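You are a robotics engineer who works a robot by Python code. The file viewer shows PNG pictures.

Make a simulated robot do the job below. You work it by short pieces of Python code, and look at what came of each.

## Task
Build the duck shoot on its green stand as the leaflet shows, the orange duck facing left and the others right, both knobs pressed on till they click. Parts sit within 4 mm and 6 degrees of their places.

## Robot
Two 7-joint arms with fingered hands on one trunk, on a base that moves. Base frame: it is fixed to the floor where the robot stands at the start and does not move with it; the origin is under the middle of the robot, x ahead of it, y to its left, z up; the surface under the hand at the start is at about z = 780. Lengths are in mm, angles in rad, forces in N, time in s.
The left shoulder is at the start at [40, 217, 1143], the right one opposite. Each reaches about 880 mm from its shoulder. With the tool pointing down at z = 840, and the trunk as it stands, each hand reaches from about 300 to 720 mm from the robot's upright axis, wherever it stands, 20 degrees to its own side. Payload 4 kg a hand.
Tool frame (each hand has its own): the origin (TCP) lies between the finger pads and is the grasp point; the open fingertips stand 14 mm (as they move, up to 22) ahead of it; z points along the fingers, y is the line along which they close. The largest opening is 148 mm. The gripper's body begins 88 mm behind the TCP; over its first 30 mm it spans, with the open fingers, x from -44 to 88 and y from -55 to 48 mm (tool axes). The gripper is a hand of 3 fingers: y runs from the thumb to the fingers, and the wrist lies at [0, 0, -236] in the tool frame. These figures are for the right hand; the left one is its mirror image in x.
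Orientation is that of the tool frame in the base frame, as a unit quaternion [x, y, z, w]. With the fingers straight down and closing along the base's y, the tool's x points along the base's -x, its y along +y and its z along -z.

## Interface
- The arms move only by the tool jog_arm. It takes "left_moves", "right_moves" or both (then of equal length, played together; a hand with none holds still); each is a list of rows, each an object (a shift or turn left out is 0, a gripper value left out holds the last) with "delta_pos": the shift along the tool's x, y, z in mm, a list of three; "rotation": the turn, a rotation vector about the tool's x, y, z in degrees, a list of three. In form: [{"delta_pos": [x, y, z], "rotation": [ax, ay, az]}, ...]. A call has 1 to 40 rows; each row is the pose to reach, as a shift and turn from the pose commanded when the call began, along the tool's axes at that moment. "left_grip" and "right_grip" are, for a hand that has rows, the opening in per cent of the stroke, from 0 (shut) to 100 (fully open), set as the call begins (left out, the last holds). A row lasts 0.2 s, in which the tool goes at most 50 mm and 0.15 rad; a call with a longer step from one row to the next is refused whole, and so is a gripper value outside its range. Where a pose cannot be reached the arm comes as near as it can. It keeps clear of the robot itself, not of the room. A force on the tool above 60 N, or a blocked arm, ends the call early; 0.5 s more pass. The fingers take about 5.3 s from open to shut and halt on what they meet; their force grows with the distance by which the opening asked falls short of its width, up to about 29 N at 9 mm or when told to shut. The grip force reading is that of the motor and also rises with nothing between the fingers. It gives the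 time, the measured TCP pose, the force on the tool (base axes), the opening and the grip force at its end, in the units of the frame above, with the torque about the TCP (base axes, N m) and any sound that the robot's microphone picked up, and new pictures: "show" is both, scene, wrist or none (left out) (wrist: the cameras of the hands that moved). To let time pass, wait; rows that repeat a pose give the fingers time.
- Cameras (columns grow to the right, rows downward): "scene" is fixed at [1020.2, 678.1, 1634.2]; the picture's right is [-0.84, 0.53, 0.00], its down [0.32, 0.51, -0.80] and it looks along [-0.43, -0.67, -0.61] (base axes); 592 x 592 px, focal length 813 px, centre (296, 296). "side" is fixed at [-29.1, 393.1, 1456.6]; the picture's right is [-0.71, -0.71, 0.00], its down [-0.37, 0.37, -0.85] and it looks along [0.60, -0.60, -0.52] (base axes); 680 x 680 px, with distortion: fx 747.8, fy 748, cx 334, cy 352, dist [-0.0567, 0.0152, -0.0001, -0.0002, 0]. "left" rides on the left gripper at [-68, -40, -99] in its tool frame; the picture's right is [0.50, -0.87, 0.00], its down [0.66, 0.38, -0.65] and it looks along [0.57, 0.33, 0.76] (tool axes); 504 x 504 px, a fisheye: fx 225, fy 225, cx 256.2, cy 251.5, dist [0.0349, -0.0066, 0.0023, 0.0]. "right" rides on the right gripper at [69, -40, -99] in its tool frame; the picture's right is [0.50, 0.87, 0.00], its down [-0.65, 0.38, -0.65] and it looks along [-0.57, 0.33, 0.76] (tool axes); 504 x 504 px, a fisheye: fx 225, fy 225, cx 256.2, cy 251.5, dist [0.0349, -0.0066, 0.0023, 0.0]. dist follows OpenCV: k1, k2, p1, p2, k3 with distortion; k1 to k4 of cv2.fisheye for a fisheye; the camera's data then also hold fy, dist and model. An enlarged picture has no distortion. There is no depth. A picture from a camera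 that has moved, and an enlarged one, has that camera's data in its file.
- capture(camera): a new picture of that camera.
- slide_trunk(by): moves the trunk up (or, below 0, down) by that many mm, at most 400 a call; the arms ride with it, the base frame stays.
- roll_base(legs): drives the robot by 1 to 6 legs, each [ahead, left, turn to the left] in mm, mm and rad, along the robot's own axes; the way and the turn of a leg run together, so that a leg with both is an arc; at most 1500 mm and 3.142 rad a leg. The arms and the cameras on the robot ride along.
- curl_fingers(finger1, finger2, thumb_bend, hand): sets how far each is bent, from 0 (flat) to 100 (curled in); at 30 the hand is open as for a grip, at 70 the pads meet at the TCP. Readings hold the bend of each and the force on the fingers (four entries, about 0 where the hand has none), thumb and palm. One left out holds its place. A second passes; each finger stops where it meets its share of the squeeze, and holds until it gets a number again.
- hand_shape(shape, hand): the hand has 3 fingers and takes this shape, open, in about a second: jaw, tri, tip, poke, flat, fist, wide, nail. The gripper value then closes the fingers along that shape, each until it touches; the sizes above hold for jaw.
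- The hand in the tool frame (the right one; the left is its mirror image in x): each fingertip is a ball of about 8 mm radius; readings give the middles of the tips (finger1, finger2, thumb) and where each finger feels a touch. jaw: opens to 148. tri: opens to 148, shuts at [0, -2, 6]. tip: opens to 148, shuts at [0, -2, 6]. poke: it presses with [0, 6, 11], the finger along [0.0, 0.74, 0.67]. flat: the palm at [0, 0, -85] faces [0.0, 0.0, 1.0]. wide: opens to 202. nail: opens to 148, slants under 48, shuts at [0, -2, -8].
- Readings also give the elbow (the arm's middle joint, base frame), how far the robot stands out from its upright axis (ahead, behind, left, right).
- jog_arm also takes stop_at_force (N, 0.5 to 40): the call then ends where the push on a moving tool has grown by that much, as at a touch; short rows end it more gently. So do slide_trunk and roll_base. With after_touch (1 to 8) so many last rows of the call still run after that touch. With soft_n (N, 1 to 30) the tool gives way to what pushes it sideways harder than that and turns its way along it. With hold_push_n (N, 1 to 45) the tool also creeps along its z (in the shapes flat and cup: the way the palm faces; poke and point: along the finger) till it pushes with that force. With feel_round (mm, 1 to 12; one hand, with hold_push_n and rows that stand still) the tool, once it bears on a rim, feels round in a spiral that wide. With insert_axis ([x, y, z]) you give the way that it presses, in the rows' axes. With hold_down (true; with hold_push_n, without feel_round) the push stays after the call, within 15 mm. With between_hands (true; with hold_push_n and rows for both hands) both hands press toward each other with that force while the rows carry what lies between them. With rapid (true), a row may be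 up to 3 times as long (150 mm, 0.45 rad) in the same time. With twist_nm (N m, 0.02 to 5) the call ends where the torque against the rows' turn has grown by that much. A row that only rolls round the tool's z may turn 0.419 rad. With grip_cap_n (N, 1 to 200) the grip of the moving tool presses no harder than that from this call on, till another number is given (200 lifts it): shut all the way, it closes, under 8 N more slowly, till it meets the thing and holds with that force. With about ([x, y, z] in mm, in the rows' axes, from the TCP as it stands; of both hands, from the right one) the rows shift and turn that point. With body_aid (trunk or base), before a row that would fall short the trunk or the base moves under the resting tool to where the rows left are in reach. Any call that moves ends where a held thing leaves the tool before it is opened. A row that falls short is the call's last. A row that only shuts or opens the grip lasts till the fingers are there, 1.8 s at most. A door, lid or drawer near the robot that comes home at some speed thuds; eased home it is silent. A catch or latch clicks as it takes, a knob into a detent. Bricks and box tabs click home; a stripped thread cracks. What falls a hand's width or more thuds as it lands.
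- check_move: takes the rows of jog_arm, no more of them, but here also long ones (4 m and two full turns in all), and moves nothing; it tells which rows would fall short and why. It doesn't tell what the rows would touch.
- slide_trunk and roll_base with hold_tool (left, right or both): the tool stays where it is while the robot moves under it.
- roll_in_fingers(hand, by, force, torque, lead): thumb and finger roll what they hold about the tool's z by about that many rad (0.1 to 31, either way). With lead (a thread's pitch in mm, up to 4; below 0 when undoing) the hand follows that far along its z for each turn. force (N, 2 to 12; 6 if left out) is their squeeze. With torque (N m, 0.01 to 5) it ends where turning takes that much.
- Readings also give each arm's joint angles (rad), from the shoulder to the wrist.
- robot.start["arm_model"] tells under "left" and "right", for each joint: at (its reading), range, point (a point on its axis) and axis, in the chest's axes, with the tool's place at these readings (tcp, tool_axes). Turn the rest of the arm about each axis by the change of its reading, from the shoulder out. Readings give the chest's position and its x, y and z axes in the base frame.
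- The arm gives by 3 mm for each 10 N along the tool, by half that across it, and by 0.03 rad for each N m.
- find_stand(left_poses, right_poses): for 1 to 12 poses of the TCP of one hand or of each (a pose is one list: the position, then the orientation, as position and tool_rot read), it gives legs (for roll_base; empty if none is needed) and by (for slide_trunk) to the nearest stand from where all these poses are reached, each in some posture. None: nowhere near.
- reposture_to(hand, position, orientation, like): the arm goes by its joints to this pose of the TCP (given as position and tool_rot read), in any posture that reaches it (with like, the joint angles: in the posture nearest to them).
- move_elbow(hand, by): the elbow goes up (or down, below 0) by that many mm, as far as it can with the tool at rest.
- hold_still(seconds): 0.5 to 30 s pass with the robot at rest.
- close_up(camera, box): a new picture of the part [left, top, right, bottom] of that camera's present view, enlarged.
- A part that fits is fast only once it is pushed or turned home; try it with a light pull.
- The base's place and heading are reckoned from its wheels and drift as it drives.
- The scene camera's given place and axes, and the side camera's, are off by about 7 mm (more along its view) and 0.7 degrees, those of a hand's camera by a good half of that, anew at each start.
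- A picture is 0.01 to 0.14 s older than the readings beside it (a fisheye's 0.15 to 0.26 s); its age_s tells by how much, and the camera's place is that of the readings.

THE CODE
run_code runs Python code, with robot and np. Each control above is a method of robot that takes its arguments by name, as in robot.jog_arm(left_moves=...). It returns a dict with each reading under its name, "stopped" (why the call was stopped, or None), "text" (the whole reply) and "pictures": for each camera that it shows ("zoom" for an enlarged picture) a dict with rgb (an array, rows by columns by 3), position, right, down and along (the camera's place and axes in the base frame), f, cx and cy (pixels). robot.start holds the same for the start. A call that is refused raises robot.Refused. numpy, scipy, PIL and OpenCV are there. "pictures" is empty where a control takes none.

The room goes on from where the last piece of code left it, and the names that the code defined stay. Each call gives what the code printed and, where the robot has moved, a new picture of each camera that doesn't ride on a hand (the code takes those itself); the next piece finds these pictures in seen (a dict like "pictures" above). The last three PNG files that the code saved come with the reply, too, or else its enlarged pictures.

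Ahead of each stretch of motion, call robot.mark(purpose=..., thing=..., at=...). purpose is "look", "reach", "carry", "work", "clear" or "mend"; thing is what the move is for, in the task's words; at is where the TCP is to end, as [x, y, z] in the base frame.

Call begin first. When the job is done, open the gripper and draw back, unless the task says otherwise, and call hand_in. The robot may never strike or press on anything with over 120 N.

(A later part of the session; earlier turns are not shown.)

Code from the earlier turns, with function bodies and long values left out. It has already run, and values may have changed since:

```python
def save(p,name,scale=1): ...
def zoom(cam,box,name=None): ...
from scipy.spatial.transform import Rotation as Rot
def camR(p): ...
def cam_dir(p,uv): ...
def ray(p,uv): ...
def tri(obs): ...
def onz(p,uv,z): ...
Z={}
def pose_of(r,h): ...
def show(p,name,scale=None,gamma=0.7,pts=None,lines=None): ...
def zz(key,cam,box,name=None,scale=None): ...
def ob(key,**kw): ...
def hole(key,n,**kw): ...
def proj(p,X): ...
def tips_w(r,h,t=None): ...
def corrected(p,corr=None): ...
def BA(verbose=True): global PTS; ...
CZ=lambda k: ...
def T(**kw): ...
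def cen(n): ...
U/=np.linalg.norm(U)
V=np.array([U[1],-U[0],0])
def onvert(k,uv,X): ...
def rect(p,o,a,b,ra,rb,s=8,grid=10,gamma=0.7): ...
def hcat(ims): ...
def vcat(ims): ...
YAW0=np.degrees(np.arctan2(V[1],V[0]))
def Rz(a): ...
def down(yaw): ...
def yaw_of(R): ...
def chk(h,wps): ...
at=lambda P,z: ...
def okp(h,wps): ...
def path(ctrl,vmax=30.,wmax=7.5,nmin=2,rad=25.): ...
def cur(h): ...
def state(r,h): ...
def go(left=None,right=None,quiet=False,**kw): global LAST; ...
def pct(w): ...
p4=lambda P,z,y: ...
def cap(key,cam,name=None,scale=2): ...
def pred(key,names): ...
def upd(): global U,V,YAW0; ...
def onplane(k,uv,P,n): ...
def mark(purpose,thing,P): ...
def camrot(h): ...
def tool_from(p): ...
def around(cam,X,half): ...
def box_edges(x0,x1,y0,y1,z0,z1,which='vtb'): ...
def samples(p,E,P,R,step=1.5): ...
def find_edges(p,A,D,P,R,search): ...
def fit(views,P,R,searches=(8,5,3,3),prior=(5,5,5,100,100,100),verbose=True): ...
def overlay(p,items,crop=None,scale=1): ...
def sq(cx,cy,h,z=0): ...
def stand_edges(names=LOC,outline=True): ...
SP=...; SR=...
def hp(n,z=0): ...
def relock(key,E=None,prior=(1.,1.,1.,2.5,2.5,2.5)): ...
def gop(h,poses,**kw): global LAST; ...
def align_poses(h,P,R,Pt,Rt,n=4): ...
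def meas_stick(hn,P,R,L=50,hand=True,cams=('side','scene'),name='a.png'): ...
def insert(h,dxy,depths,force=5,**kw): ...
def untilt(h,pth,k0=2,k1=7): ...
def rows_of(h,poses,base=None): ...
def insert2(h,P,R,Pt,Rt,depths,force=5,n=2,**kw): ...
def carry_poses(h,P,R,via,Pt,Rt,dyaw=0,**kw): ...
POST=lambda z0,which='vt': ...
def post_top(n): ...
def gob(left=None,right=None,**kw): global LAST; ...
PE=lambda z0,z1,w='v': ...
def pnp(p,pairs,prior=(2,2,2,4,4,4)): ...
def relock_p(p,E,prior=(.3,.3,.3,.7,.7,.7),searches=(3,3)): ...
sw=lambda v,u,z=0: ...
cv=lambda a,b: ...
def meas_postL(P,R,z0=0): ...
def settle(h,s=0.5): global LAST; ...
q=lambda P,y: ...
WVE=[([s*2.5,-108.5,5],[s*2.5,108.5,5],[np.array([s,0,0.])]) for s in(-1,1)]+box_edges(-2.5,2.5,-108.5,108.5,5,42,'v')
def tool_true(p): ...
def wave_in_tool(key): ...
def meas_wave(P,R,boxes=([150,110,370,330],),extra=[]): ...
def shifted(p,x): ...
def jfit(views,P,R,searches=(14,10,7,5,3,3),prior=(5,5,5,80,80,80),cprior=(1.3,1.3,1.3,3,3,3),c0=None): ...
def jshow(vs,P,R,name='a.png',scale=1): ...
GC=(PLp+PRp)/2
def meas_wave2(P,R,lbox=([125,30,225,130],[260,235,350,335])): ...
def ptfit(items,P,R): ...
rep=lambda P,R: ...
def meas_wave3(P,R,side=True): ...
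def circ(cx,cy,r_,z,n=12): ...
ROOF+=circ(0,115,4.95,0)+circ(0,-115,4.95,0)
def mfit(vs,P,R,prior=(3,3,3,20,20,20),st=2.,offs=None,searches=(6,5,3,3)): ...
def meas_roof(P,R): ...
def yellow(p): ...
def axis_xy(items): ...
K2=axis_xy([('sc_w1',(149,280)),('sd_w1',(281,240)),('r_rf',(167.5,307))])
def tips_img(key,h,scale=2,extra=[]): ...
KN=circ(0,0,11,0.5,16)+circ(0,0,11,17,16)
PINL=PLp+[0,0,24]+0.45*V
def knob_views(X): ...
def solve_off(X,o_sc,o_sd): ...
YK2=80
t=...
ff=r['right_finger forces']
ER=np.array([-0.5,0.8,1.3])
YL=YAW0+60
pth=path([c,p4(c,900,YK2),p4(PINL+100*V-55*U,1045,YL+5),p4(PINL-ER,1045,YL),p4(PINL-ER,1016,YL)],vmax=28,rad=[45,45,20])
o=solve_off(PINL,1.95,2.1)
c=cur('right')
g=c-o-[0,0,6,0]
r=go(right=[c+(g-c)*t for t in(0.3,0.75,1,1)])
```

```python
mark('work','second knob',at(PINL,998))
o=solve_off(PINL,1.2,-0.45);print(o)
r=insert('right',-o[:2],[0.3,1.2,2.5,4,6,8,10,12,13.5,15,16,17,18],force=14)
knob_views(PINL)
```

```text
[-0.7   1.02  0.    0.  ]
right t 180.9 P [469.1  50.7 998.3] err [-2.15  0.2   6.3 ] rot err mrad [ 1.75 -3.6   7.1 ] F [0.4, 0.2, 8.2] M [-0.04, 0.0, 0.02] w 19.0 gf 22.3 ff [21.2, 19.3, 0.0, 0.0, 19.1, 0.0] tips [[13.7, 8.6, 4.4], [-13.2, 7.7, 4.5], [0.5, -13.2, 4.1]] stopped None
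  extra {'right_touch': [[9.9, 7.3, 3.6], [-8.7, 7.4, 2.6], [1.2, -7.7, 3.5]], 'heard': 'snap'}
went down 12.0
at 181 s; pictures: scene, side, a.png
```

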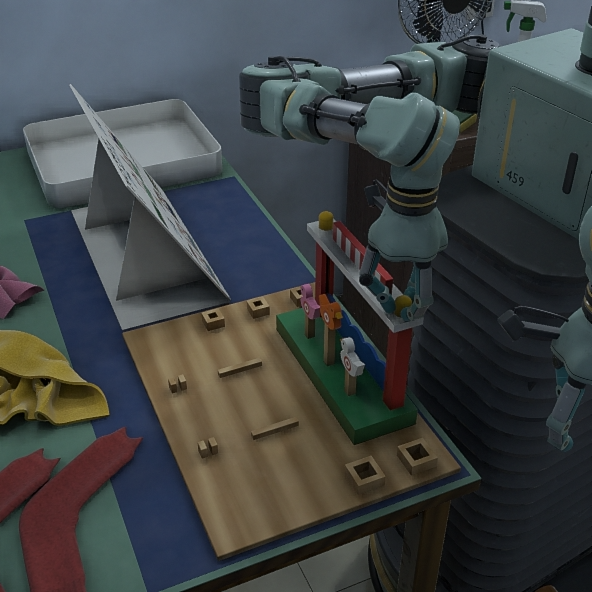

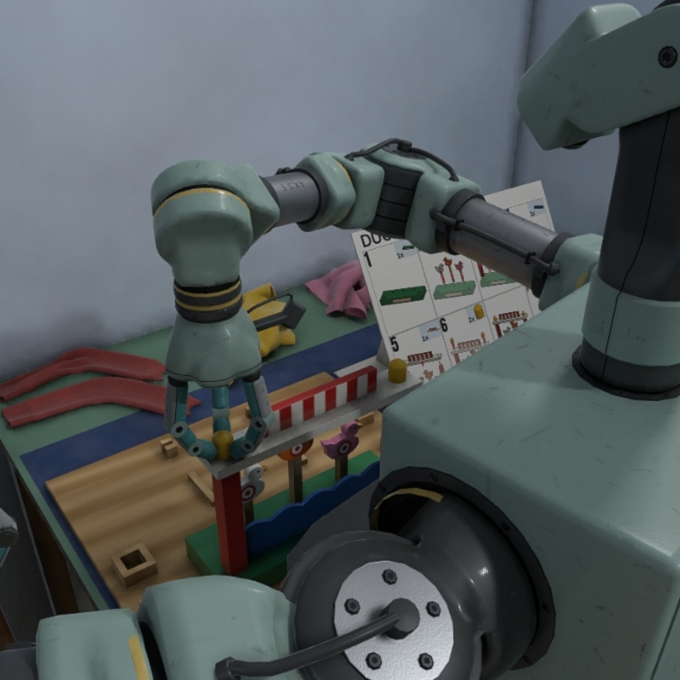

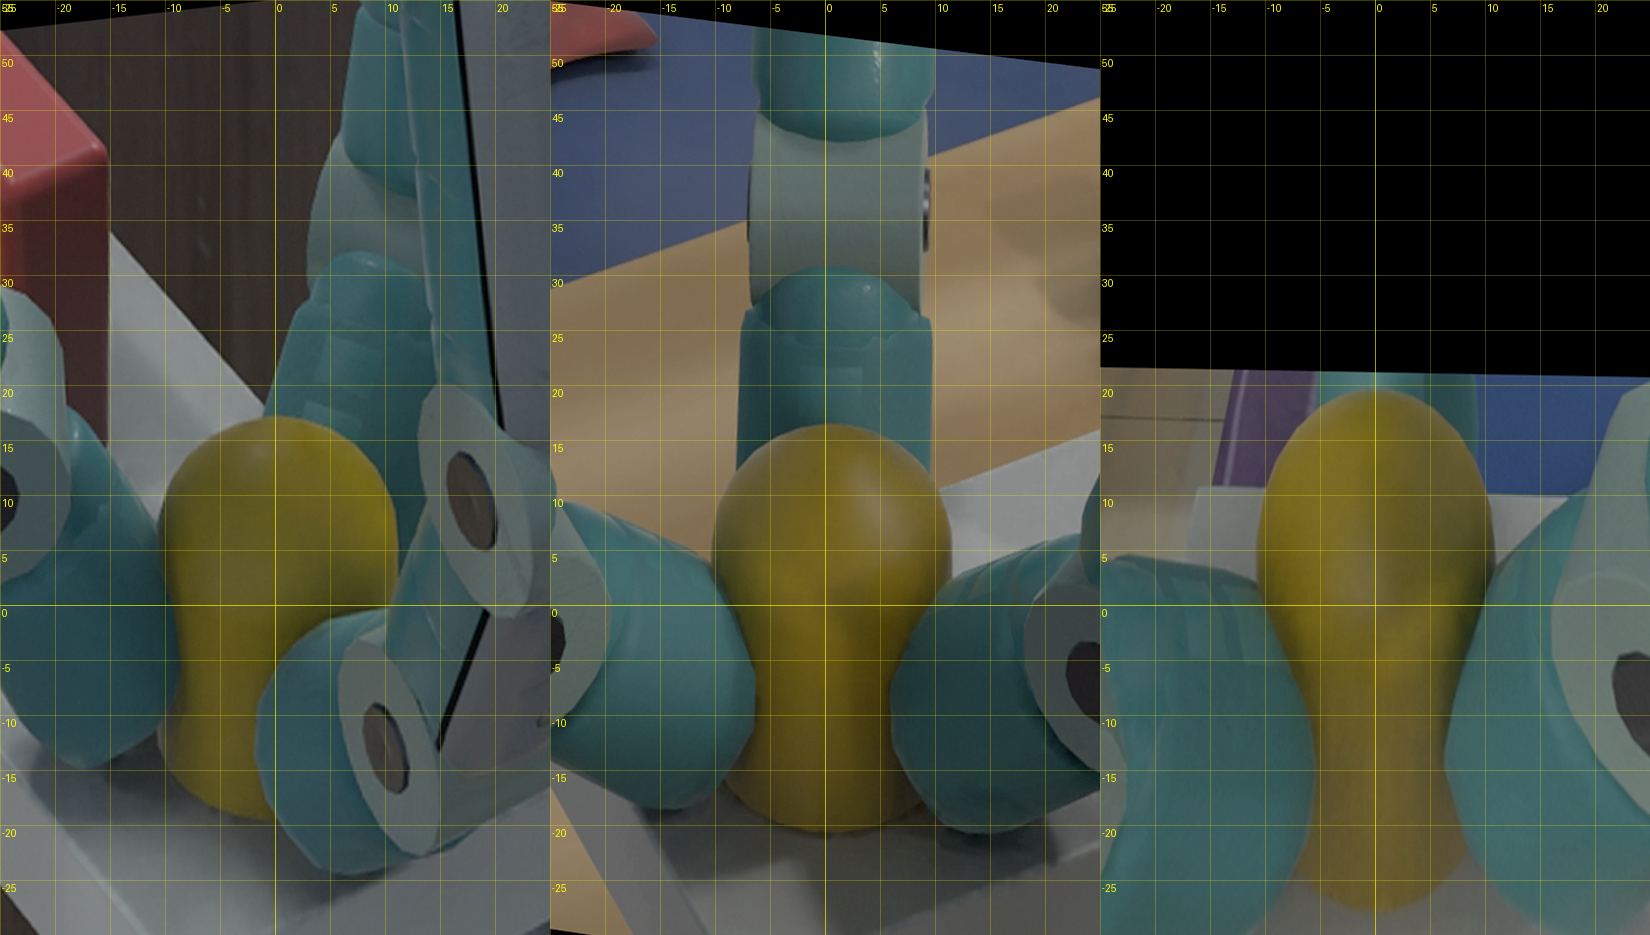

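```python
c=cur('right')
r=go(right=[c+[0,0,dz,0] for dz in(3,5.5,7,7,7,7)])
knob_views(PINL)
```

```text
right t 182.2 P [468.4  51.9 999.1] err [-2.85  1.4   0.1 ] rot err mrad [-0.05 -4.47  2.62] F [0.4, -0.6, -1.7] M [-0.03, -0.06, 0.0] w 18.9 gf 22.1 ff [22.1, 19.3, 0.0, 0.0, 18.4, 0.1] tips [[15.5, 8.6, 3.9], [-13.2, 7.7, 4.5], [0.2, -13.3, 5.6]] stopped None
  extra {'left_mean force': [-0.2, 0.02, -0.02], 'right_mean force': [-0.09, 0.05, -1.4], 'right_touch': [[11.1, 7.2, 3.0], [-8.6, 7.1, 3.1], [0.8, -7.6, 4.2]], "right joints allow a turn about the tool's z of": [1.745, -4.712]}
at 182 s; pictures: scene, side, a.png
```

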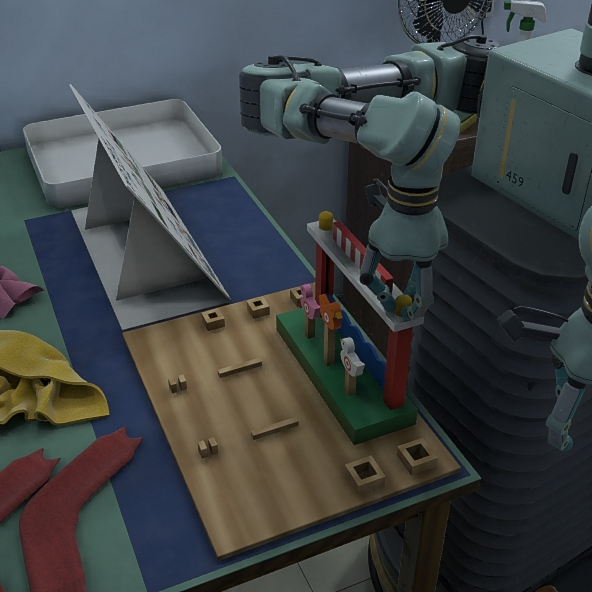

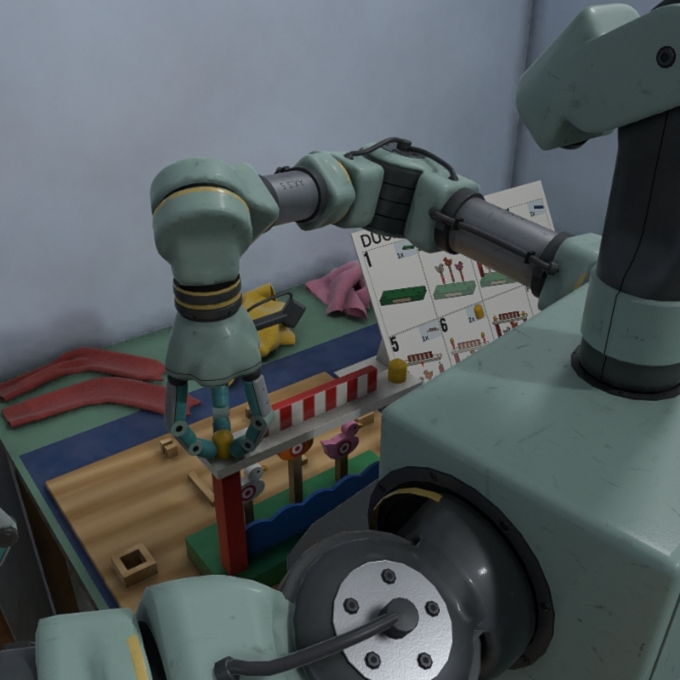

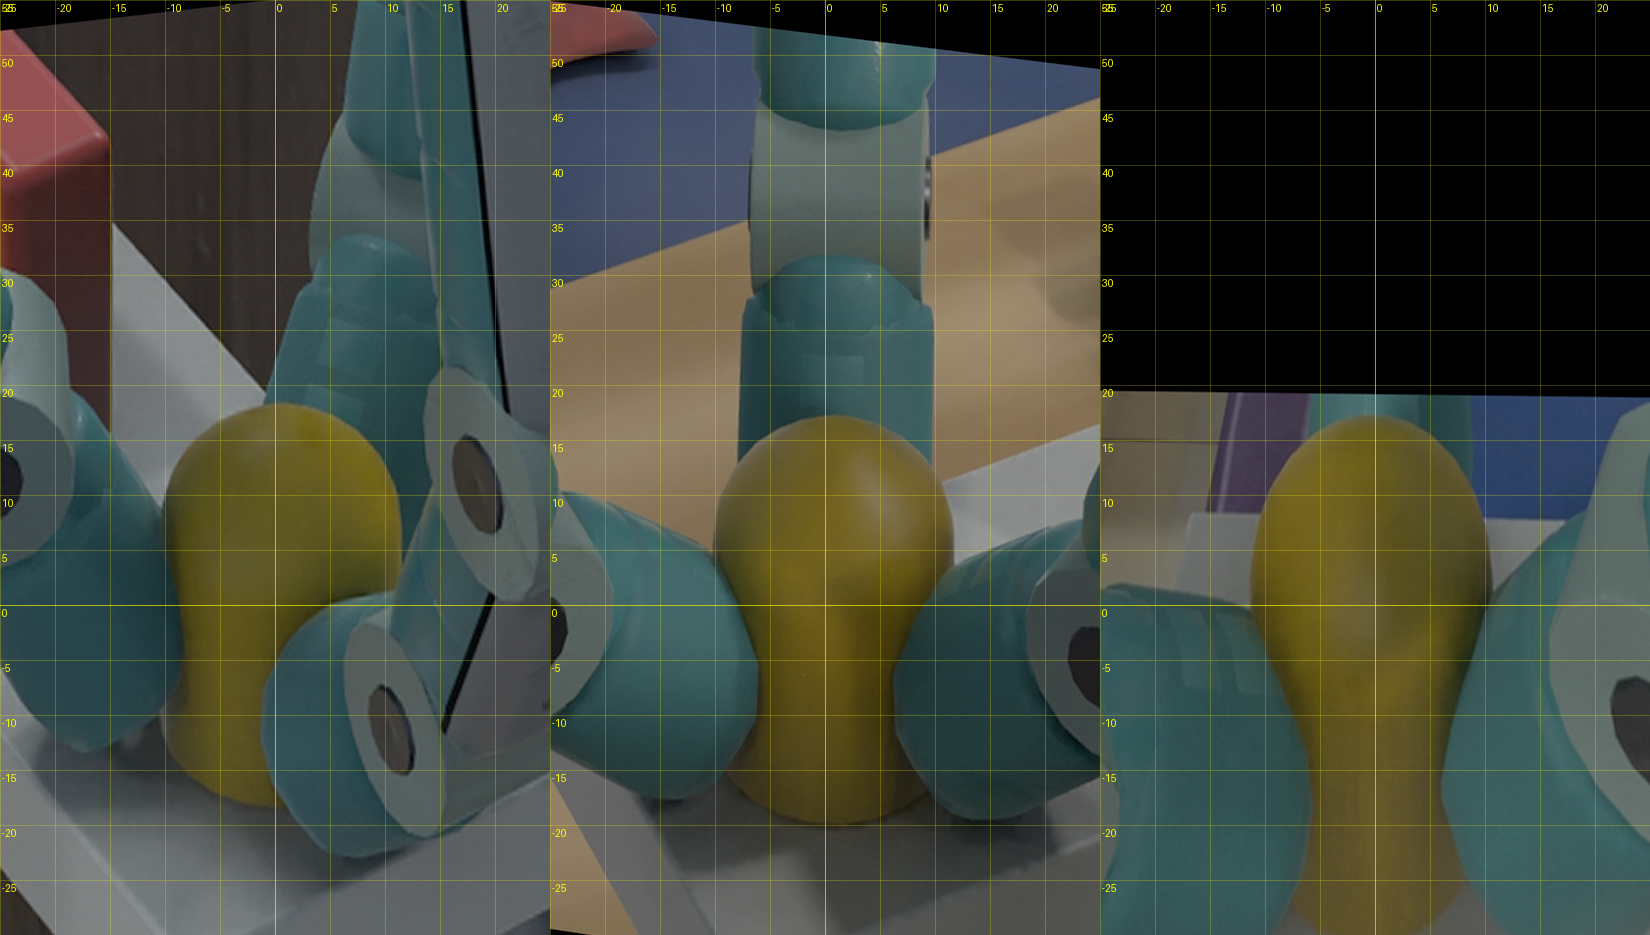

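```python
c=cur('right')
r=go(right=[c+[0,0,-0.9,0],c+[0,0,-1.8,0]])
c=cur('right');END=np.array([480,-370,1090.])
t=okp('right',[(at(c,1080),YL),(END,20)]);print(t);assert 'short' not in t
mark('clear','second knob',END)
r=go(right=[c],right_grip=pct(38))
r=go(right=path([c,p4(c,1060,YL)],vmax=24))
c=cur('right')
r=go(right=path([c,p4(c+[10,-30,0,0],1090,YL),[*END,20]],vmax=30,rad=30,nmin=20),right_grip=100)
zz('f_sc','scene',[265,195,515,445],'a.png',1.6);zz('f_sd','side',[175,345,425,595],'b.png',1.4)
zz('m_sc','scene',around('scene',at(GC,983),85));zz('m_sd','side',around('side',at(GC,983),120))
P,R=mfit([(CZ('m_sc'),ROOF),(CZ('m_sd'),ROOF)],at(GC,983),SR);print('roof',SR.T@(P-SP),Rot.from_matrix(SR.T@R).as_rotvec(degrees=True))
zz('m_sc','scene',around('scene',at(SP,860),85));zz('m_sd','side',around('side',at(SP,860),95))
P,R=mfit([(CZ('m_sc'),WVE[6:]),(CZ('m_sd'),WVE[6:])],SP,SR,prior=(3,3,3,10,10,10));print('wave',SR.T@(P+R@[0,0,45]-SP),Rot.from_matrix(SR.T@R).as_rotvec(degrees=True))
for n,L_ in(('D1',40),('D2',70),('D3',40)):
    E=box_edges(-6,6,-6,6,3,L_,'v');P,R=fit([(CZ('m_sc'),E),(CZ('m_sd'),E)],hp(n),SR,searches=(4,3,3),prior=(1,1,.01,30,30,30),verbose=False);print(n,SR.T@(P-hp(n)),Rot.from_matrix(SR.T@R).as_rotvec(degrees=True))
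P,R=fit([(CZ('f_sc'),box_edges(-26,74,-140,140,-29,0,'vt')),(CZ('f_sd'),box_edges(-26,74,-140,140,-29,0,'vt'))],SP,SR,searches=(4,3,3),prior=(3,3,1,1,1,20));print('stand',P-SP)
zz('d_sc','scene',around('scene',hp('D2',70),55));zz('d_sd','side',around('side',hp('D2',65),75))
hcat([overlay(CZ('d_sc'),[([([6,-1,z],[6,1,z],[])],hp(n),SR) for n,z in(('D1',56),('D2',88),('D3',56))]),overlay(CZ('d_sd'),[([([-6,-1,z],[-6,1,z],[])],hp(n),SR) for n,z in(('D1',56),('D2',88),('D3',56))])]).save('c.png')
```

```text
right t 182.9 P [469.2  52.8 998.5] err [-2.05  2.3   1.3 ] rot err mrad [-0.05 -4.47  2.62] F [0.6, 0.0, 0.1] M [-0.01, -0.07, 0.02] w 18.9 gf 21.7 ff [21.9, 19.2, 0.1, 0.1, 18.3, 0.0] tips [[15.5, 8.6, 3.9], [-13.2, 7.7, 4.5], [0.2, -13.3, 5.6]] stopped None
  extra {'right_touch': [[10.6, 7.8, 3.0], [-8.5, 7.2, 3.4], [1.0, -7.2, 4.2]], "right joints allow a turn about the tool's z of": [1.745, -4.712]}
every row is in reach
right t 184.0 P [469.1  52.9 998.4] err [-2.15  2.4   1.2 ] rot err mrad [-1.8  -0.87  5.3 ] F [0.1, 0.2, 1.1] M [-0.01, 0.01, 0.0] w 36.7 gf 0.0 ff [0.4, 0.1, 0.0, 0.1, 0.0, 0.1] tips [[22.3, 13.6, 5.7], [-23.2, 12.7, 5.6], [-0.5, -25.9, 6.8]] stopped None
  extra {'left_mean force': [-0.04, -0.06, 0.13], 'right_mean force': [0.22, -0.09, 0.61], "right joints allow a turn about the tool's z of": [1.745, -4.712]}
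right t 185.6 P [ 470.1   53.5 1061.2] err [-1.15  3.    1.2 ] rot err mrad [-1.8  -0.87  5.3 ] F [0.1, -0.6, 0.2] M [0.01, -0.03, 0.0] w 36.7 gf 0.2 ff [0.1, 0.0, 0.0, 0.1, 0.0, 0.0] tips [[22.3, 13.6, 5.7], [-23.2, 12.7, 5.6], [-0.3, -27.1, 6.5]] stopped None
  extra {"right joints allow a turn about the tool's z of": [1.745, -4.712]}
right t 190.7 P [ 478.5 -368.7 1092.5] err [-1.5  1.3  2.5] rot err mrad [-1.97 -0.35  4.91] F [-0.5, -0.6, -0.3] M [0.0, 0.0, -0.01] w 147.7 gf 0.1 ff [0.0, 0.0, 0.1, 0.0, 0.0, 0.1] tips [[70.5, 40.7, 6.0], [-70.9, 41.6, 6.7], [-0.3, -82.3, 6.4]] stopped None
  extra {"right joints allow a turn about the tool's z of": [2.094, -4.189]}
score 637 770
roof [  0.72  -0.19 163.24] [ 0.12  0.08 -0.06]
score 486 560
wave [ 0.65 -0.34 45.09] [-0.04 -0.01  0.04]
D1 [ 0.06 -0.18  0.  ] [ 0.04  0.11 -0.22]
D2 [ 0.02 -0.1   0.  ] [-0.09  0.07  0.13]
D3 [-0.19  0.12 -0.  ] [-0.15  0.07  0.44]
fit n [160, 98] med res 0.24 dx [-0.41 -0.29 -0.33  1.09  0.06 -1.36]
stand [-0.41 -0.29 -0.33]
at 191 s; pictures: scene, side, a.png, b.png, c.png
```

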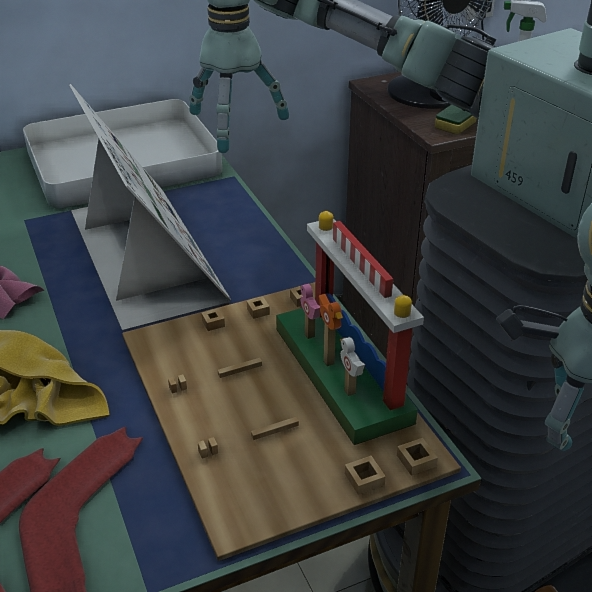

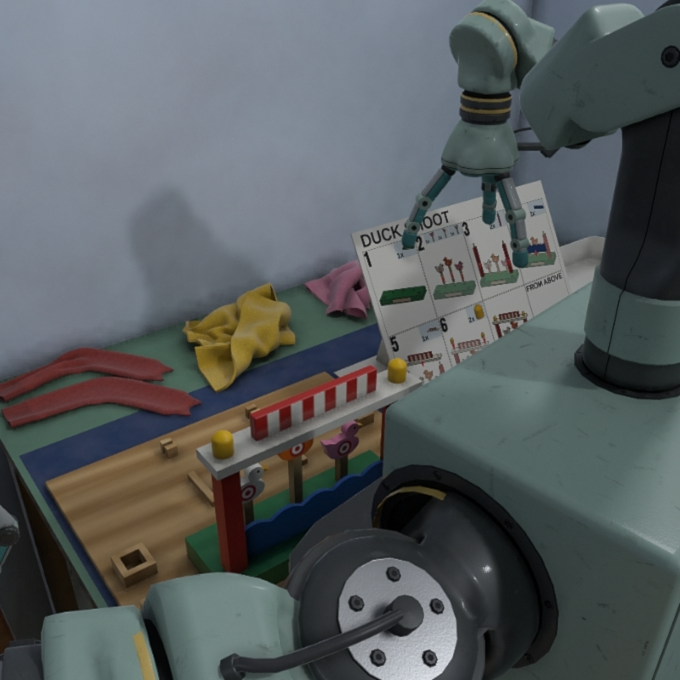

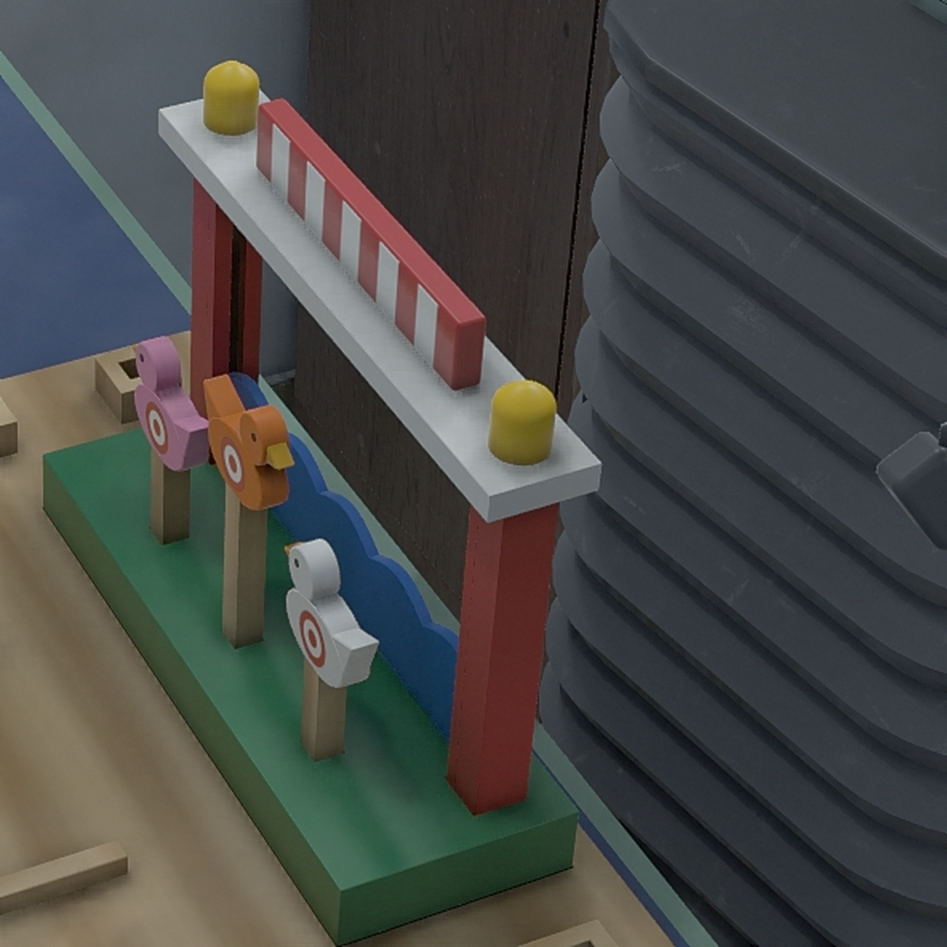

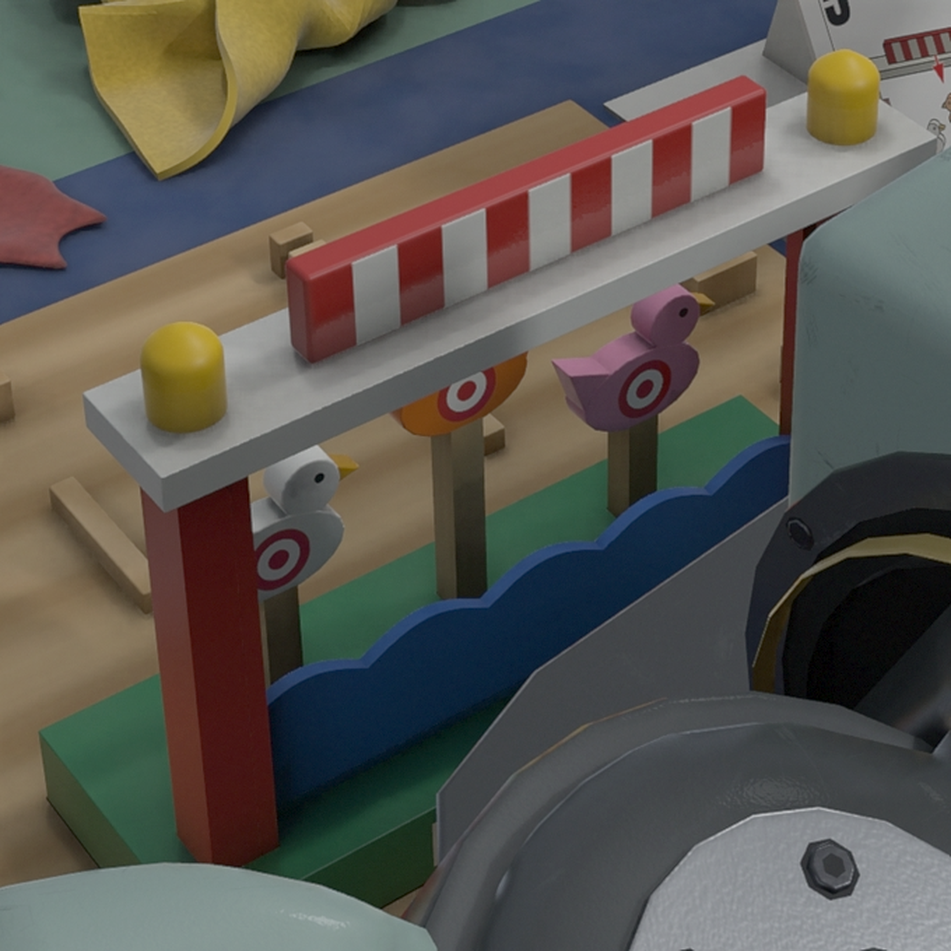

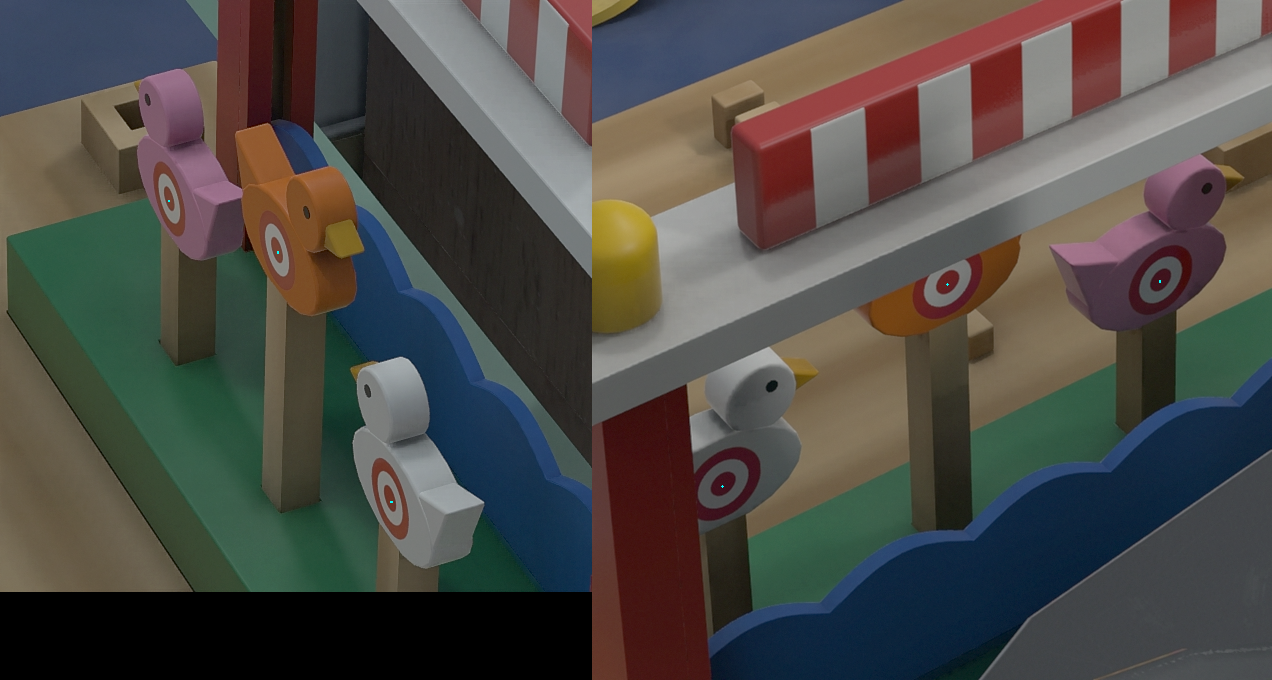

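Request:
hand_in()

```text
Handed in.
```

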